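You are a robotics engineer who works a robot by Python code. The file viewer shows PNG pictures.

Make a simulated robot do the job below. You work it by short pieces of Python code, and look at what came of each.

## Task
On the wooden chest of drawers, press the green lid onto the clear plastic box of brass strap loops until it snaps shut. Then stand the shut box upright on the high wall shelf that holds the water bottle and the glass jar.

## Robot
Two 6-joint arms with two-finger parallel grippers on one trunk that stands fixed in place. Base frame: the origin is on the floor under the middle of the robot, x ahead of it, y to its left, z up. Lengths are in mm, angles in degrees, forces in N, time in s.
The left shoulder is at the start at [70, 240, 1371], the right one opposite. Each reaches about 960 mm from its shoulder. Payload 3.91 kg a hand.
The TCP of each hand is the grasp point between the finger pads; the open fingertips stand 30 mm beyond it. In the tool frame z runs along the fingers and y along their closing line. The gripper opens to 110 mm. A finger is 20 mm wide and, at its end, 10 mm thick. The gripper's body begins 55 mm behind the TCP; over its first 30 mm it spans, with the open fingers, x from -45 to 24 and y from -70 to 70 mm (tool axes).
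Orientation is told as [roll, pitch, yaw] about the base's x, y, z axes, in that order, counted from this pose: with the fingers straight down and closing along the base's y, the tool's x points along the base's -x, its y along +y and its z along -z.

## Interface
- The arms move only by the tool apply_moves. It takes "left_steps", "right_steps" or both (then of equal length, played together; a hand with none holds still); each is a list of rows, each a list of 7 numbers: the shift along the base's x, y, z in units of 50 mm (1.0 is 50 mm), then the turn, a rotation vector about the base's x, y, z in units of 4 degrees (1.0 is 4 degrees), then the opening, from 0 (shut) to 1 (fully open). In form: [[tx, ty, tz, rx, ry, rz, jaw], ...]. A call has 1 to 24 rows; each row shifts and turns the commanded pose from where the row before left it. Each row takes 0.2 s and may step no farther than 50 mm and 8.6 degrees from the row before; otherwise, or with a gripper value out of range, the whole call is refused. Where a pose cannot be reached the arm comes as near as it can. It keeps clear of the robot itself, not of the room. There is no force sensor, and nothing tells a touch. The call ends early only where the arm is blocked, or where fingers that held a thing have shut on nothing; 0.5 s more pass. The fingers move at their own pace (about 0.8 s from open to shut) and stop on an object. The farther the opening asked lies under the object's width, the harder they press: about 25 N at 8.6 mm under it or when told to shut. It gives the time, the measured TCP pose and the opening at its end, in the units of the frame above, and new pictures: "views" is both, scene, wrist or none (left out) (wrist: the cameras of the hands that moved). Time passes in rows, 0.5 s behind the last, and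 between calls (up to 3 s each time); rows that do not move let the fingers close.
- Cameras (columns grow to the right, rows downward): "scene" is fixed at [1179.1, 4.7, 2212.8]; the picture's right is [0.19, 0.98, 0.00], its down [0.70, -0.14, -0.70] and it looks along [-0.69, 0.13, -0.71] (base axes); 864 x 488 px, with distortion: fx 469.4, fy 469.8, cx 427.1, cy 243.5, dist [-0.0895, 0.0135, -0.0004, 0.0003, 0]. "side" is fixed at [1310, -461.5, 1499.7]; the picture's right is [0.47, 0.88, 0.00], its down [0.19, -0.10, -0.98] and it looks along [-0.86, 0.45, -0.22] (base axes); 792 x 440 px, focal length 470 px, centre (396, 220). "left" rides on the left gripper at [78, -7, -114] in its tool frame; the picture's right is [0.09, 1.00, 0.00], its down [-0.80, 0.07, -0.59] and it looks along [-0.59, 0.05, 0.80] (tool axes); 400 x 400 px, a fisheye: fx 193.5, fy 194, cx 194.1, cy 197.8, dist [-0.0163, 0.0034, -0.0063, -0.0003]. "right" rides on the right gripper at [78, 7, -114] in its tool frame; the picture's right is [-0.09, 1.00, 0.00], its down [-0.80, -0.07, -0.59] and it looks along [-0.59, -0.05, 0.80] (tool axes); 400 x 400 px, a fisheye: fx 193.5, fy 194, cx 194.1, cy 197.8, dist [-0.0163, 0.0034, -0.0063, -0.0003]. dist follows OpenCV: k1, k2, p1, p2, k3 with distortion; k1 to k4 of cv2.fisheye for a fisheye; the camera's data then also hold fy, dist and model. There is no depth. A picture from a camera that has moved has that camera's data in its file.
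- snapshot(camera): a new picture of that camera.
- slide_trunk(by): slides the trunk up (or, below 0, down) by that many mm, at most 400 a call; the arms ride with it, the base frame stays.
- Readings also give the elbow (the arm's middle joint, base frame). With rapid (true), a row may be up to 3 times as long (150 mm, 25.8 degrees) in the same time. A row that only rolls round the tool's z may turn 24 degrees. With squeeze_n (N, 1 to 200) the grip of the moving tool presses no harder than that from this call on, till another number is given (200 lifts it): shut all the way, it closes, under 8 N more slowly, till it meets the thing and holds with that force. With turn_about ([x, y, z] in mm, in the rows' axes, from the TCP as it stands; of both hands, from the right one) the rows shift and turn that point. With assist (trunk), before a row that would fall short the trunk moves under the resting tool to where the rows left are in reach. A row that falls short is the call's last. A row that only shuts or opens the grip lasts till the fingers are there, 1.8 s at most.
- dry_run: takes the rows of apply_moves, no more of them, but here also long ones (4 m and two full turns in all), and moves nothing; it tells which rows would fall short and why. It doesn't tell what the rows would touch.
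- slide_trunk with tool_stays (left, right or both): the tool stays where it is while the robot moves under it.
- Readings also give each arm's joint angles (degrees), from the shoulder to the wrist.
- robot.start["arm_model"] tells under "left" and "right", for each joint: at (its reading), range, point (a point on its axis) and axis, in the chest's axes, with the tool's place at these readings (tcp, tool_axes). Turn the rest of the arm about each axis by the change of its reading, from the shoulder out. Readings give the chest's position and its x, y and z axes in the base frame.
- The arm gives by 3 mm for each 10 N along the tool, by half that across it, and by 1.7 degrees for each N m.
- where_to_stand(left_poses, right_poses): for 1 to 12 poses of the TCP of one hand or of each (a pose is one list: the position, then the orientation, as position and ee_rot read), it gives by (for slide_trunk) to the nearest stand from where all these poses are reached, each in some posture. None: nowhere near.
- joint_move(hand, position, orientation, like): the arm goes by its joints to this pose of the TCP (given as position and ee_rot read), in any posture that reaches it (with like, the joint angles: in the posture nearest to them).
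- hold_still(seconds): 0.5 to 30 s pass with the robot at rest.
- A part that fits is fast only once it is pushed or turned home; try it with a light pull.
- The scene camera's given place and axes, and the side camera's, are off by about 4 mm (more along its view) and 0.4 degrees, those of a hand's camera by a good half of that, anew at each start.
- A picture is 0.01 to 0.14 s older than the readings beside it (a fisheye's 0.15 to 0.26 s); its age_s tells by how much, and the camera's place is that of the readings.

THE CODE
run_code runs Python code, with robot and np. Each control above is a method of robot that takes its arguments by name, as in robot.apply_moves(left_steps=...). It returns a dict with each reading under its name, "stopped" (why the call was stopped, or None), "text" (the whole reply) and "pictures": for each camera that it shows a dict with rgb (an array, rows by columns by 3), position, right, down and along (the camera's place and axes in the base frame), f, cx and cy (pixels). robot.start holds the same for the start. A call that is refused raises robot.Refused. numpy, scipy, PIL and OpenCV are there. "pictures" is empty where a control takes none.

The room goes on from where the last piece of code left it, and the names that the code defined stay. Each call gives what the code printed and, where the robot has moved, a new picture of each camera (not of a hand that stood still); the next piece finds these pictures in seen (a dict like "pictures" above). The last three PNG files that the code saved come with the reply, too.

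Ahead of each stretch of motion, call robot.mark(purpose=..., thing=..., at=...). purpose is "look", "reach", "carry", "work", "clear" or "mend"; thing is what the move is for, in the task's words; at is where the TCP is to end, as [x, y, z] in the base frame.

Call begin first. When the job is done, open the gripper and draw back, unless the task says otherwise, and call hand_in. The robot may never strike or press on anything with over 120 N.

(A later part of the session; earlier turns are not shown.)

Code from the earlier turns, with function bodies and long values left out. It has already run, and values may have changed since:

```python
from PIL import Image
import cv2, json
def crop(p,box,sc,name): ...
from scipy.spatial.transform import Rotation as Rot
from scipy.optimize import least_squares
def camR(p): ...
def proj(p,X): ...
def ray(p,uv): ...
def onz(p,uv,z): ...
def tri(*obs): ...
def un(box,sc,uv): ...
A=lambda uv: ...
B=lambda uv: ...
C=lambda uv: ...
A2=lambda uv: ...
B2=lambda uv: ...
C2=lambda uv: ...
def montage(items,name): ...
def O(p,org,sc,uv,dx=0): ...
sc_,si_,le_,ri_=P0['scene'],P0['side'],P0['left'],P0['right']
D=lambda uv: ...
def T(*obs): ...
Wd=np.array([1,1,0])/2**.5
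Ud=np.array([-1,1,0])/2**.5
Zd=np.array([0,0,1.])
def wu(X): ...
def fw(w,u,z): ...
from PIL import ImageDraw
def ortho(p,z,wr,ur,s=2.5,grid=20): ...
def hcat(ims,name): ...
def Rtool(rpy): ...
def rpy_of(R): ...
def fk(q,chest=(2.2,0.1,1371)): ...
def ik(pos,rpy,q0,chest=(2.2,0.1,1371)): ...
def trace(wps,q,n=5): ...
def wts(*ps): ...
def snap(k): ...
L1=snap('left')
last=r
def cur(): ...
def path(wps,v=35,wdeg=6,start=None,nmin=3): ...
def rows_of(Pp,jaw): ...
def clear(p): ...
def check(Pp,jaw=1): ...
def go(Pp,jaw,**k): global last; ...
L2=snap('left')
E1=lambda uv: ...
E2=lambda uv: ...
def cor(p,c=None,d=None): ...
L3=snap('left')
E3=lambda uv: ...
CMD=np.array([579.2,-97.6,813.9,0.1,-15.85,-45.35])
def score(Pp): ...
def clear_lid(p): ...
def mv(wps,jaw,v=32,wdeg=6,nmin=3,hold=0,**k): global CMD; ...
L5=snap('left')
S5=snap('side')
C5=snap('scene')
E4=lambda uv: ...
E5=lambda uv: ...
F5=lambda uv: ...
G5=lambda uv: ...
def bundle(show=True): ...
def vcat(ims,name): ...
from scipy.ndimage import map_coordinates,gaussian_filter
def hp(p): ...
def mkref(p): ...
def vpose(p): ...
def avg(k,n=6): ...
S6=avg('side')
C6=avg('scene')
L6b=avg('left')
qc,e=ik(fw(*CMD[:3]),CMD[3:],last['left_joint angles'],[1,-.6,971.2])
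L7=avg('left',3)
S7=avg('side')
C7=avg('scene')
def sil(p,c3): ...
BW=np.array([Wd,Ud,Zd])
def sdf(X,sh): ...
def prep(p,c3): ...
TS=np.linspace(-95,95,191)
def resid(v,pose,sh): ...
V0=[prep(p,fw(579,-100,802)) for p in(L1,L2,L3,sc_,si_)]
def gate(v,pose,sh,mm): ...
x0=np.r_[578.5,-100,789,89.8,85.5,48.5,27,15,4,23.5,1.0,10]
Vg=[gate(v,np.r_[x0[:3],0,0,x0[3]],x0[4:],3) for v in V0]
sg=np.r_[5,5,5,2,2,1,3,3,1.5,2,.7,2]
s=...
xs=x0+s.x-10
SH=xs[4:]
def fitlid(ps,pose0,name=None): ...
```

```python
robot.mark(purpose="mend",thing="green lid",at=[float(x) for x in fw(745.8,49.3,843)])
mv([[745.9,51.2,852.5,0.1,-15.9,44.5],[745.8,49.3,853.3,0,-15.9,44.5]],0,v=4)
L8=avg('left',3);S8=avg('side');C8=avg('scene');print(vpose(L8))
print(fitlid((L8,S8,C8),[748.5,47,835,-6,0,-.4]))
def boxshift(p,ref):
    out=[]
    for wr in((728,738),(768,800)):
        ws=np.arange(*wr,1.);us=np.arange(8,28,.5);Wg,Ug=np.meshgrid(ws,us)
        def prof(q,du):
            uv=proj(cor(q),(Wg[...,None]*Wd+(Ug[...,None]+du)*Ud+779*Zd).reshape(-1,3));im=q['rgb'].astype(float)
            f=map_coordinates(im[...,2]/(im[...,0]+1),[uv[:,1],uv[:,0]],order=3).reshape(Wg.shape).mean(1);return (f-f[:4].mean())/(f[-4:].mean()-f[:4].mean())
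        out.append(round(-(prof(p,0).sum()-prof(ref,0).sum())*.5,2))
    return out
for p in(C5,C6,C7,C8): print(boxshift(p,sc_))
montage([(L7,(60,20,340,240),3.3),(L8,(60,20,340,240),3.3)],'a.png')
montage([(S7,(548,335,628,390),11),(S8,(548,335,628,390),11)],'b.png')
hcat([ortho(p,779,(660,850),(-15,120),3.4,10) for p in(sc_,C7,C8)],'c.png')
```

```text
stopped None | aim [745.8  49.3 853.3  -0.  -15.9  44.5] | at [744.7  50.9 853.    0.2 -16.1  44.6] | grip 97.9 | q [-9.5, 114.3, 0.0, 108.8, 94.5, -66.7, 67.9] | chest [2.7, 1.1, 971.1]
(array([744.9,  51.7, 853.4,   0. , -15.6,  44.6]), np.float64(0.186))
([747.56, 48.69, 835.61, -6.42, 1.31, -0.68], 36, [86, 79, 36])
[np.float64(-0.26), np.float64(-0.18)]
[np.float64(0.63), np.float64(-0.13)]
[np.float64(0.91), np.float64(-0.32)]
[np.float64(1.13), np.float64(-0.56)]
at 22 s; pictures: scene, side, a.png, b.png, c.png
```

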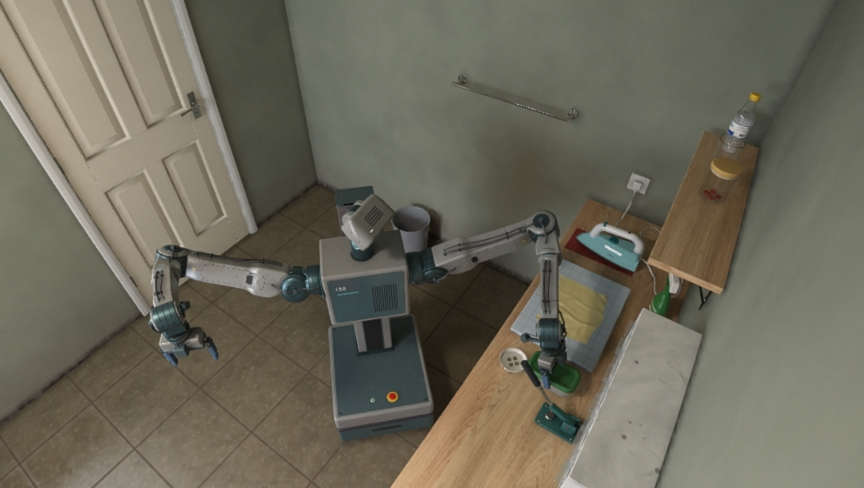

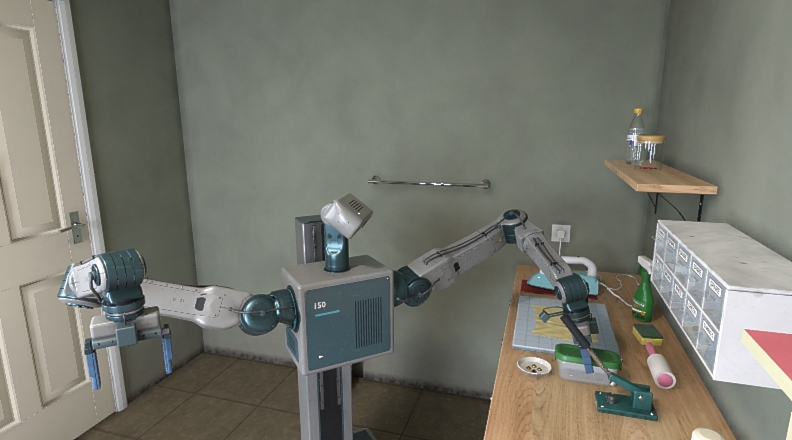

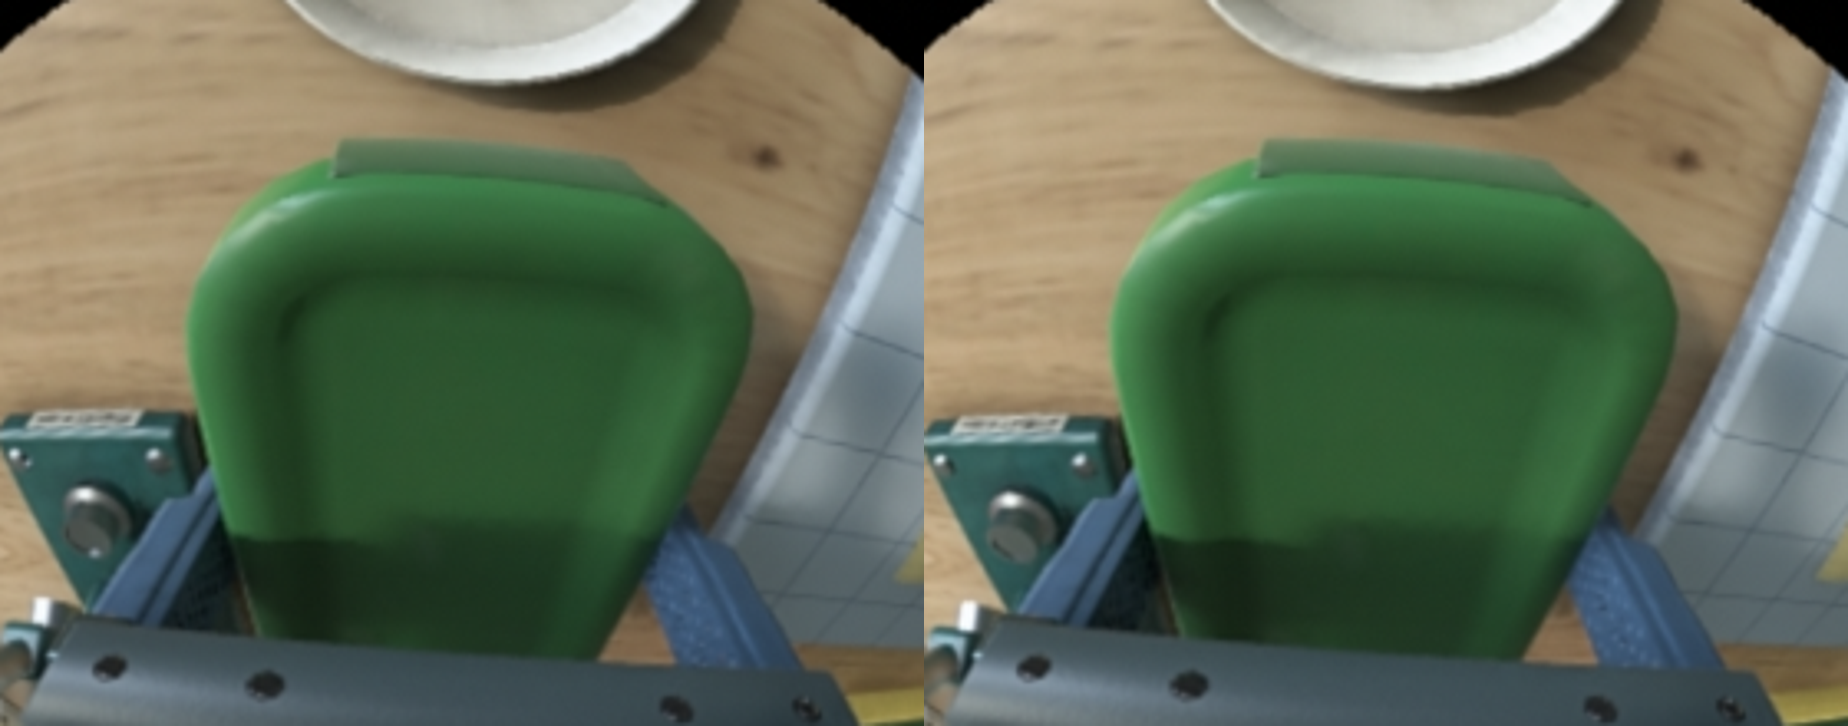

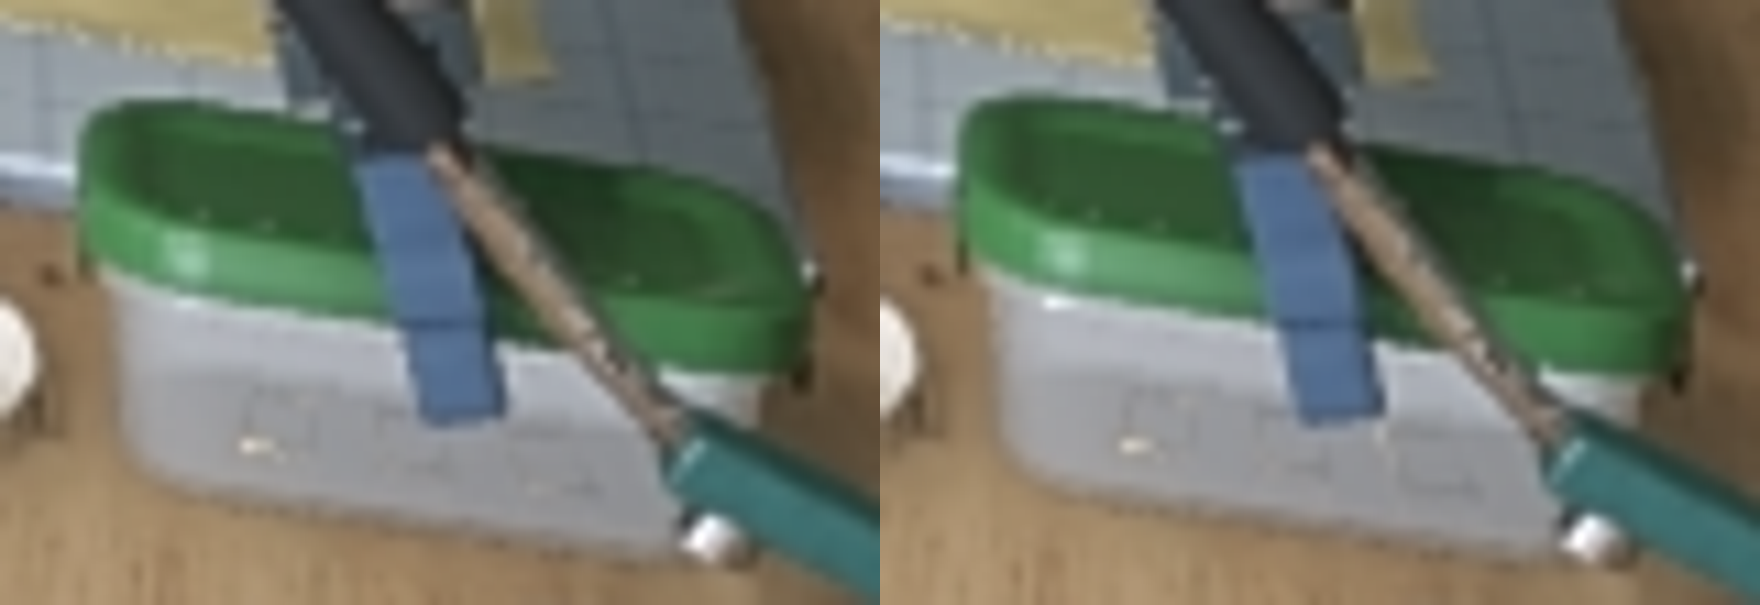

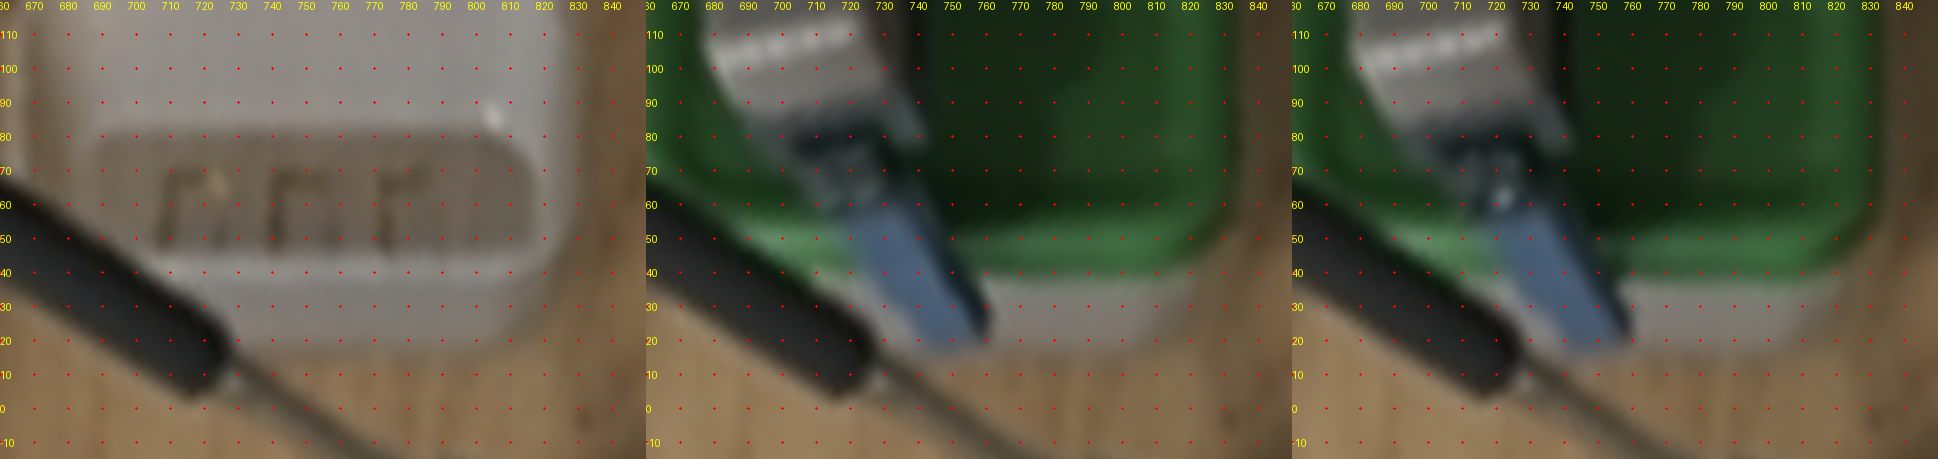

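```python
mv([[746.0,46.0,853.3,0,-15.9,44.5]],0,v=4,nmin=2)
L9=avg('left',3);S9=avg('side');C9=avg('scene');print(vpose(L9))
print(fitlid((L9,S9,C9),[748,46,835.5,-6.4,1,-.6]))
for p in(C8,C9): print(boxshift(p,sc_))
montage([(L8,(60,20,340,240),3.3),(L9,(60,20,340,240),3.3)],'a.png')
montage([(S8,(548,335,628,390),11),(S9,(548,335,628,390),11)],'b.png')
hcat([ortho(p,779,(660,850),(-15,120),3.4,10) for p in(sc_,C8,C9)],'c.png')
```

```text
stopped None | aim [746.   46.  853.3   0.  -15.9  44.5] | at [748.   46.8 852.9   0.2 -16.2  44.6] | grip 97.9 | q [-10.6, 115.5, 0.0, 108.7, 95.2, -65.3, 68.1] | chest [2.8, 1.0, 971.1]
(array([746.1,  48.1, 854.4,   0. , -15.7,  44.6]), np.float64(0.208))
([749.07, 44.93, 836.44, -5.72, 1.02, -0.77], 56, [96, 76, 39])
[np.float64(1.13), np.float64(-0.56)]
[np.float64(0.91), np.float64(-2.13)]
at 23 s; pictures: scene, side, a.png, b.png, c.png
```

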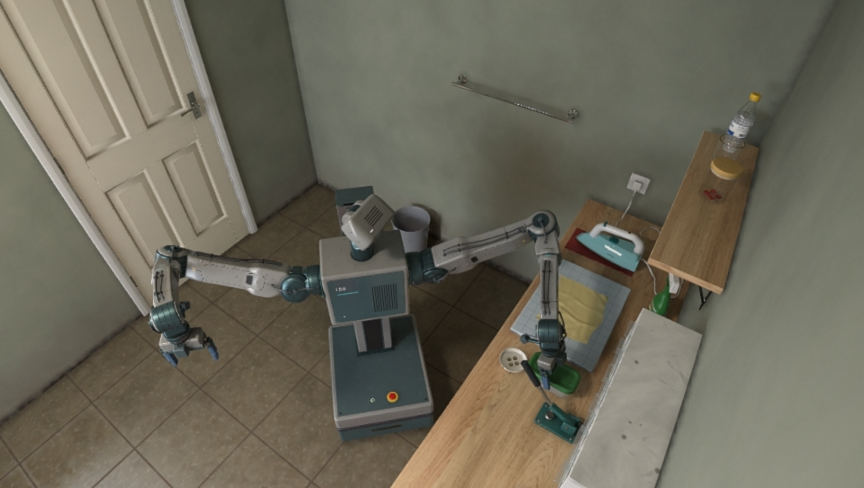

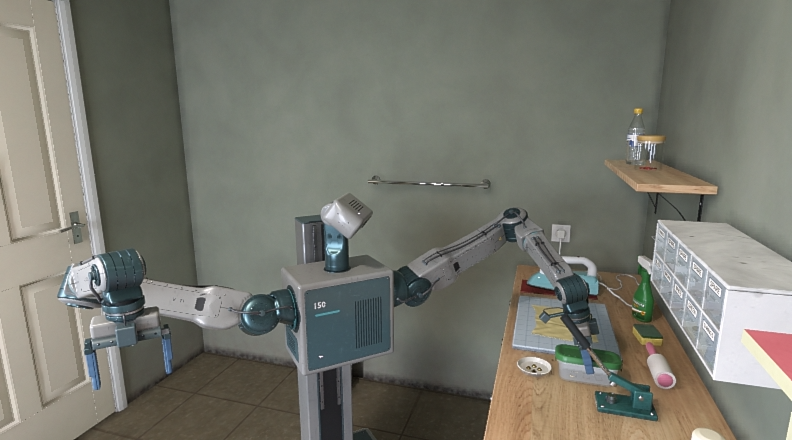

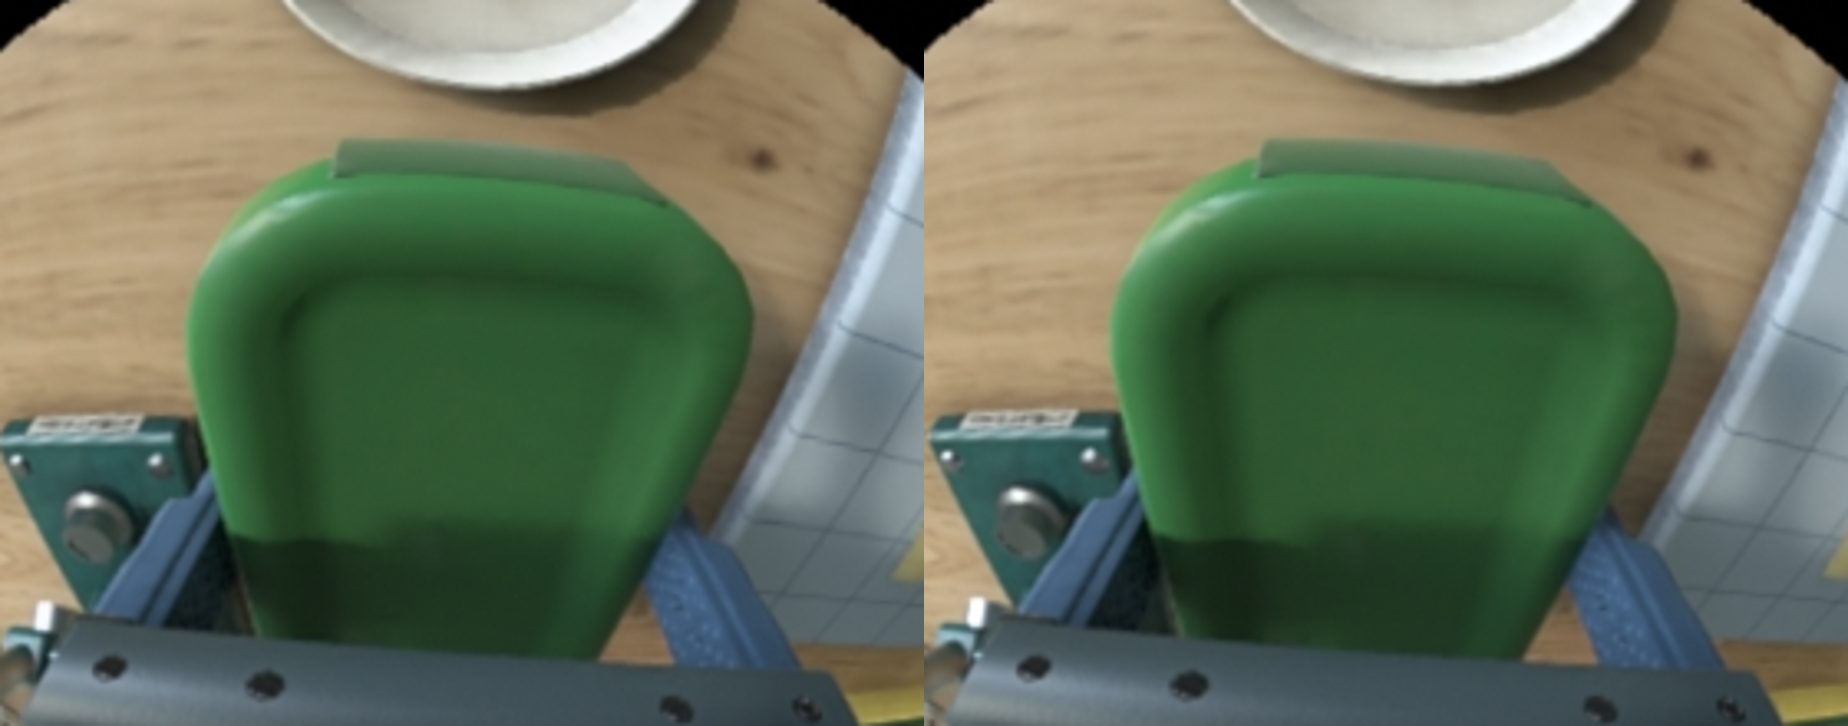

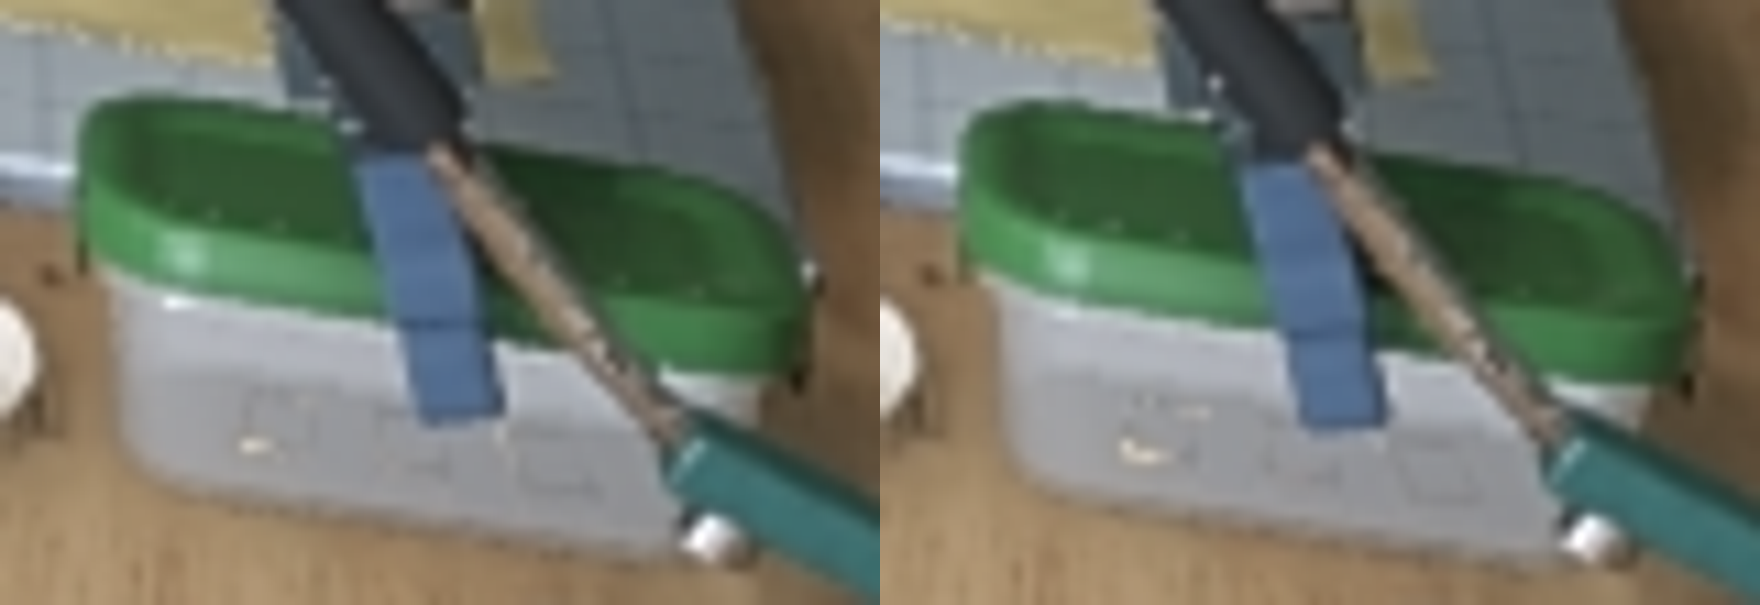

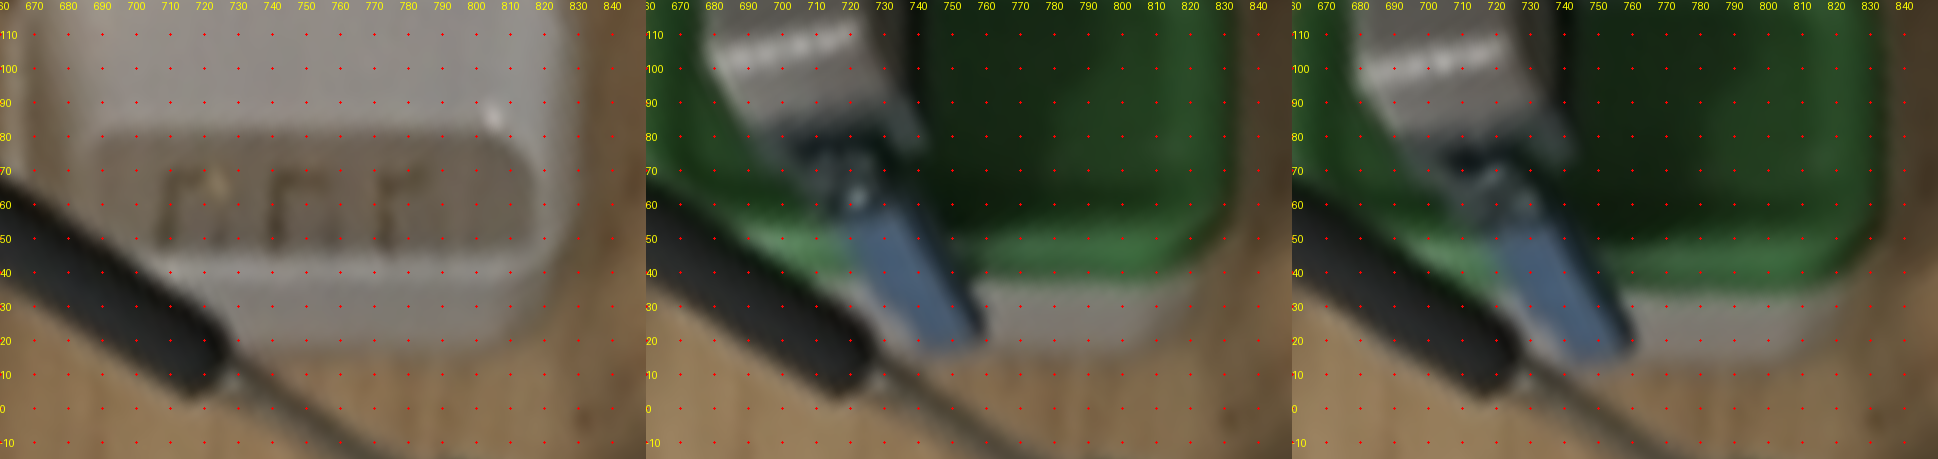

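```python
robot.mark(purpose="work",thing="green lid",at=[float(x) for x in fw(745.5,45.2,843)])
mv([[745.5,45.2,840,0,-15.9,44.5]],0,v=5)
L10=avg('left',3);S10=avg('side');C10=avg('scene');print(vpose(L10))
for g in([749,45,834,-6,1,-.6],[749,45,828,-1,0,-.6]): print(fitlid((L10,S10,C10),g))
for p in(C9,C10): print(boxshift(p,sc_))
montage([(L9,(60,20,340,240),3.3),(L10,(60,20,340,240),3.3)],'a.png')
montage([(S9,(548,335,628,390),11),(S10,(548,335,628,390),11)],'b.png')
hcat([ortho(p,779,(660,850),(-15,120),3.4,10) for p in(sc_,C9,C10)],'c.png')
```

```text
stopped None | aim [745.5  45.2 840.    0.  -15.9  44.5] | at [746.1  46.  844.2   0.7 -16.5  44.4] | grip 97.4 | q [-11.9, 115.4, 0.0, 109.0, 93.8, -64.4, 69.1] | chest [0.7, -1.8, 971.9]
(array([744.9,  47. , 845.3,   0.6, -16. ,  44.6]), np.float64(0.25))
([748.23, 44.67, 830.45, -2.79, -0.27, -0.9], 35, [88, 77, 42])
([748.24, 44.66, 830.45, -2.78, -0.27, -0.9], 35, [88, 77, 42])
[np.float64(0.91), np.float64(-2.13)]
[np.float64(-1.32), np.float64(-1.94)]
at 24 s; pictures: scene, left, side, a.png, b.png, c.png
```

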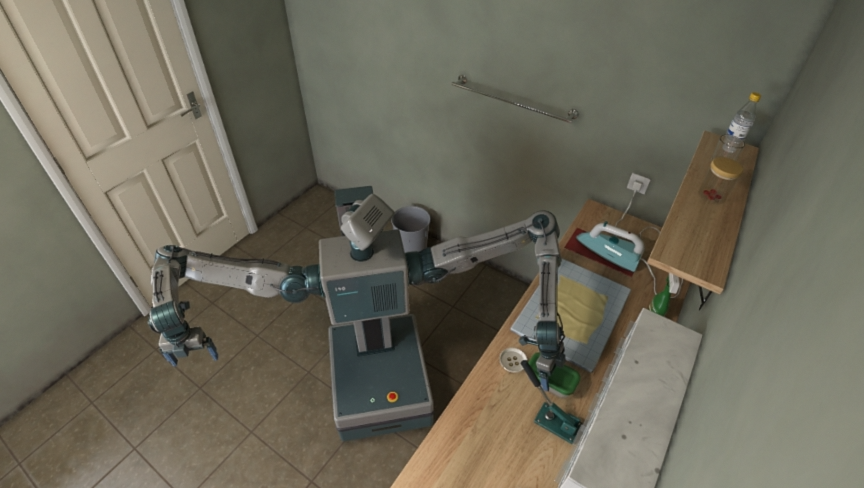

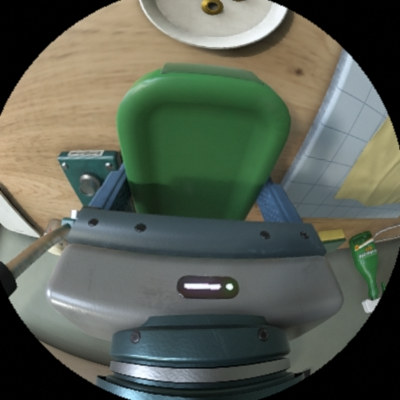

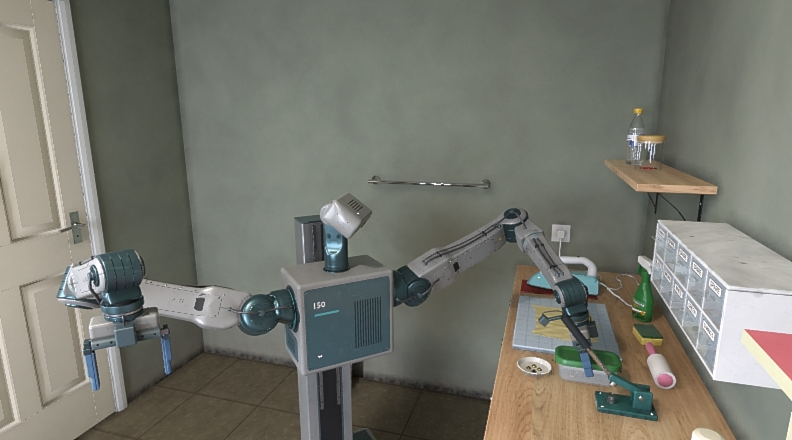

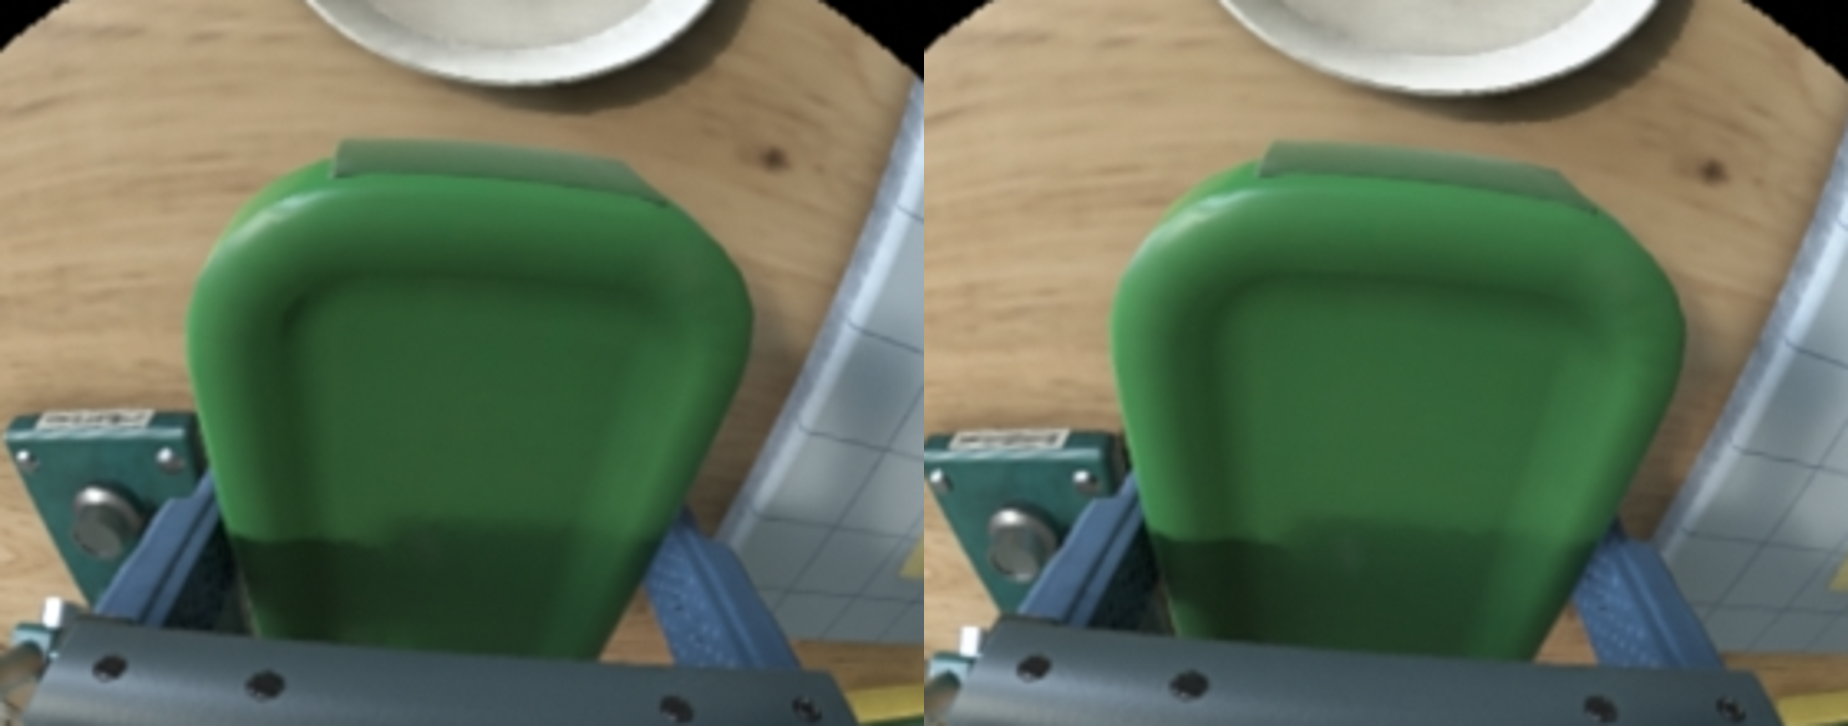

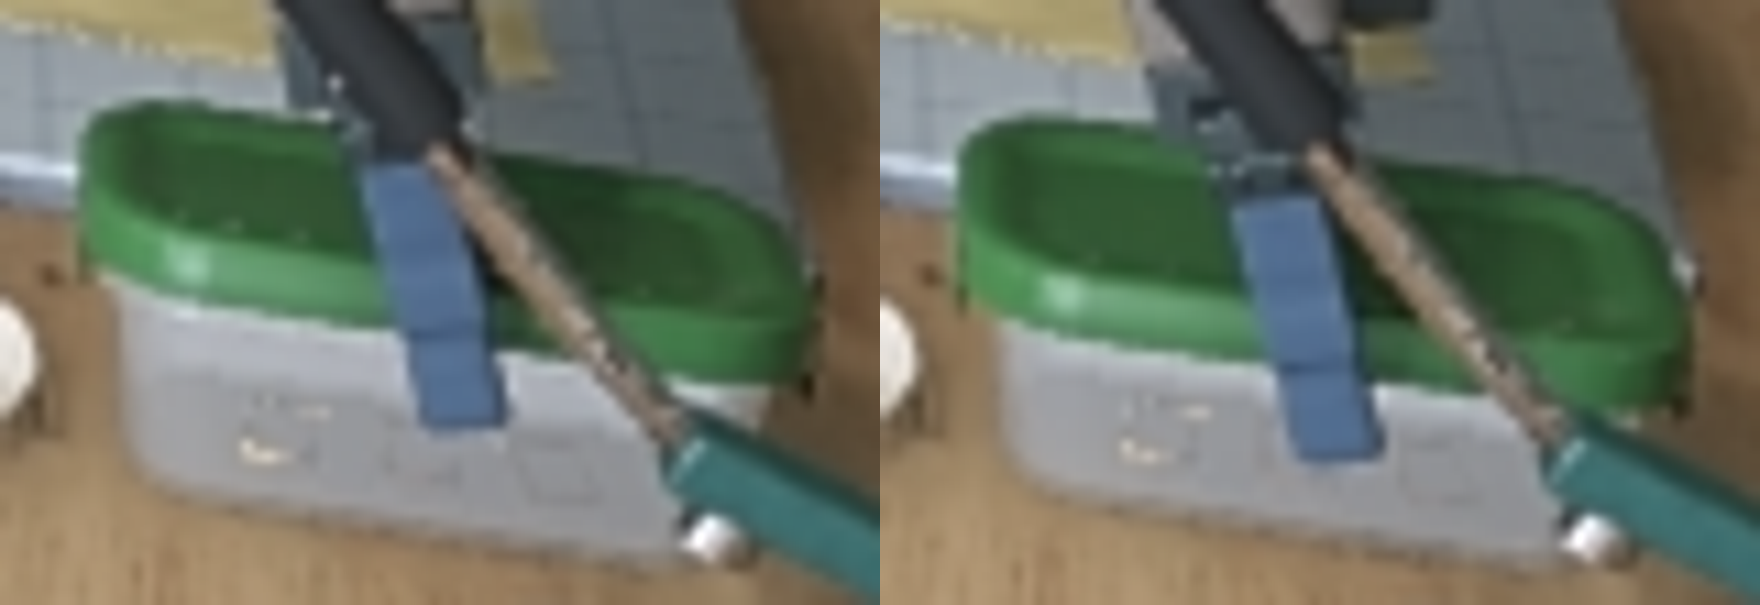

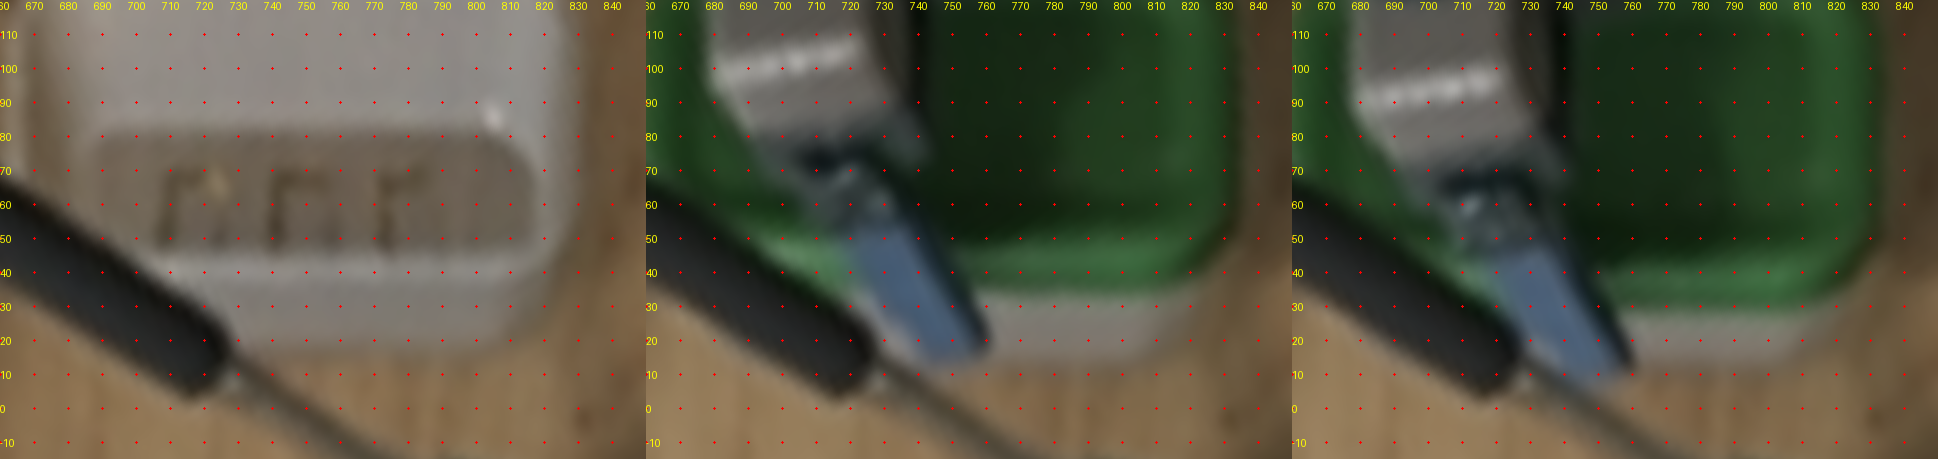

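```python
robot.mark(purpose="work",thing="green lid",at=[float(x) for x in fw(746,45.2,838)])
mv([[746.2,45.2,824,0,-15.9,44.5]],0,v=5)
L11=avg('left',3);S11=avg('side');C11=avg('scene');print(vpose(L11))
for g in([749,45,828,-1,0,-.6],[749,45,825,0,0,-.6]): print(fitlid((L11,S11,C11),g))
print(boxshift(C11,sc_))
montage([(L10,(60,20,340,240),3.3),(L11,(60,20,340,240),3.3)],'a.png')
montage([(S10,(548,335,628,390),11),(S11,(548,335,628,390),11)],'b.png')
```

```text
stopped None | aim [746.2  45.2 824.    0.  -15.9  44.5] | at [745.1  45.2 836.9   0.  -16.6  44.4] | grip 97.5 | q [-13.0, 114.7, 0.0, 108.8, 93.2, -63.0, 69.2] | chest [-2.6, -1.5, 971.8]
(array([744.3,  46.5, 836.3,  -0.3, -15.9,  44.5]), np.float64(0.293))
([747.85, 44.46, 829.38, -0.94, -0.38, -1.52], 36, [94, 76, 41])
([747.85, 44.47, 829.36, -0.93, -0.36, -1.51], 36, [94, 76, 41])
[np.float64(-4.72), np.float64(-1.59)]
at 26 s; pictures: scene, left, side, a.png, b.png
```

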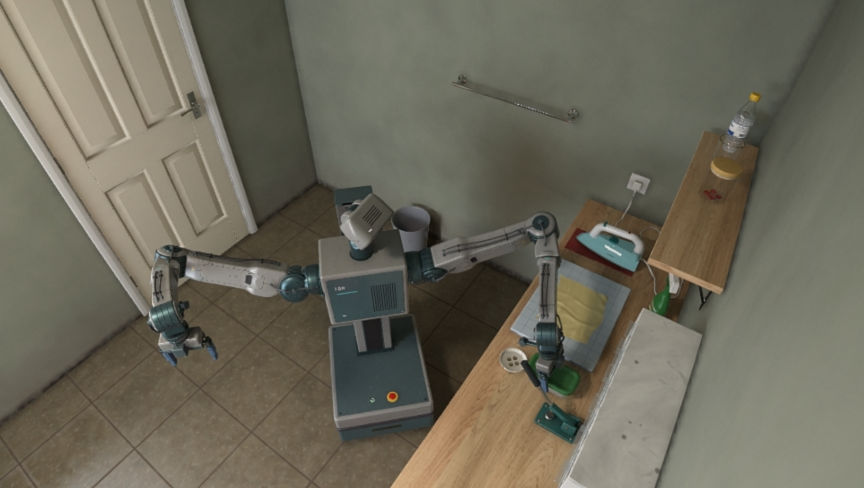

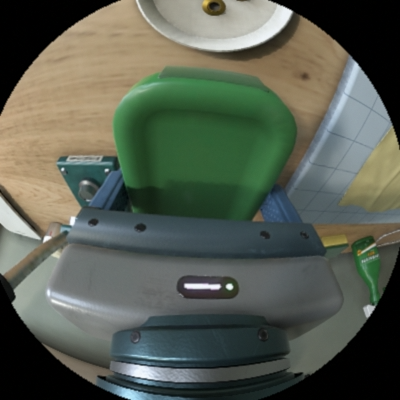

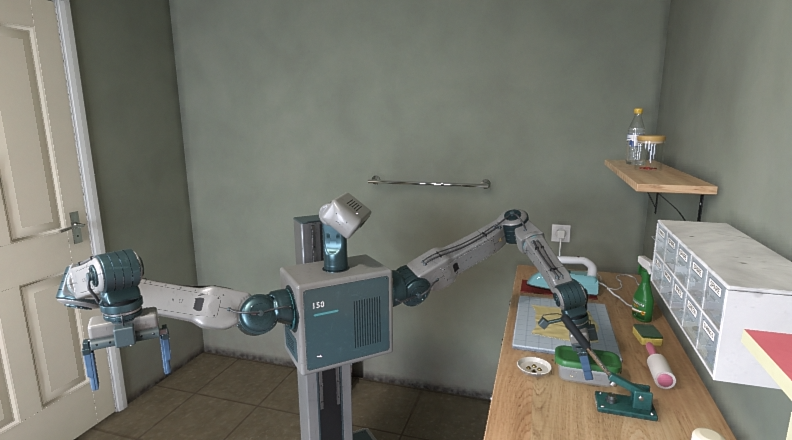

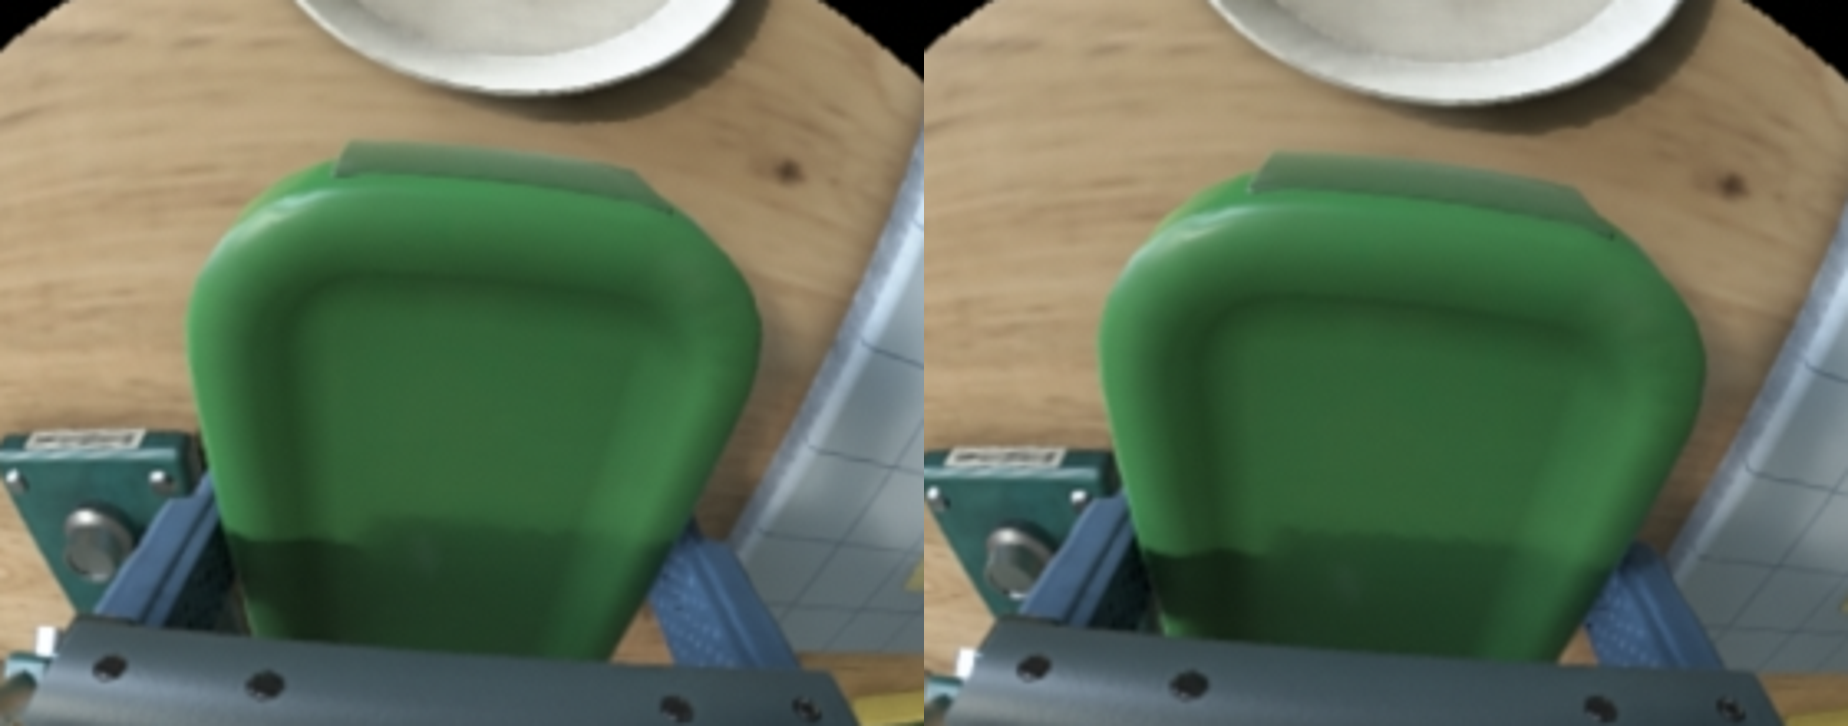

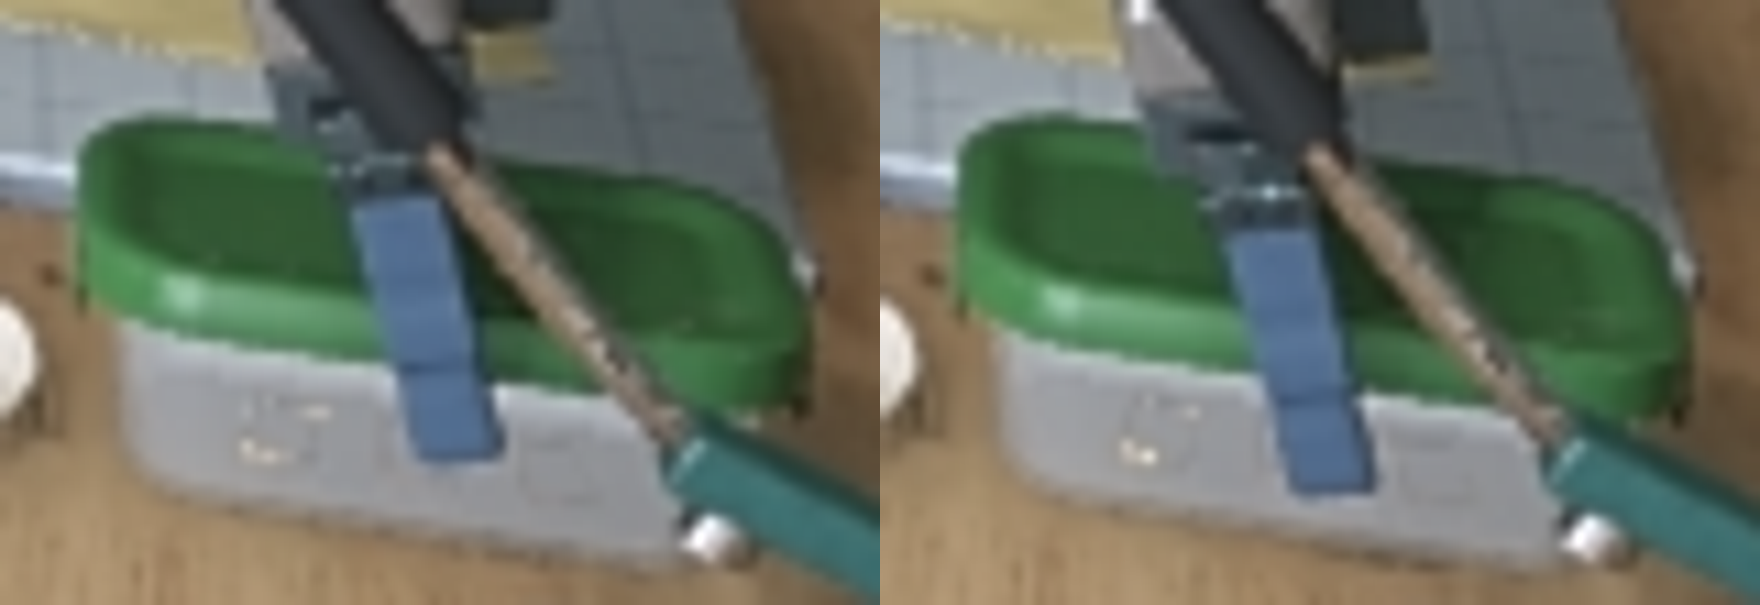

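```python
robot.mark(purpose="work",thing="green lid",at=[float(x) for x in fw(744.8,45.2,844)])
mv([[744.8,45.2,836,0,-15.9,44.5],[744.8,45.2,843.5,0,-15.9,44.5]],0,v=6)
L12=avg('left',3);S12=avg('side');C12=avg('scene');print(vpose(L12))
print(fitlid((L12,S12,C12),[748,44.5,836.5,-1,0,-1]))
print(boxshift(C12,sc_))
montage([(L11,(60,20,340,240),3.3),(L12,(60,20,340,240),3.3)],'a.png')
montage([(S11,(548,335,628,390),11),(S12,(548,335,628,390),11)],'b.png')
```

```text
stopped None | aim [744.8  45.2 843.5   0.  -15.9  44.5] | at [743.2  45.8 843.1   0.  -16.   44.3] | grip 97.1 | q [-11.3, 114.7, 0.0, 109.0, 94.2, -64.7, 68.4] | chest [1.9, -0.2, 970.5]
(array([744.7,  46.4, 840.9,  -0.3, -15.4,  44.3]), np.float64(0.265))
([748.01, 45.23, 834.23, -2.34, 2.31, 0.1], 47, [91, 62, 50])
[np.float64(-2.08), np.float64(-0.61)]
at 27 s; pictures: scene, right, left, side, a.png, b.png
```

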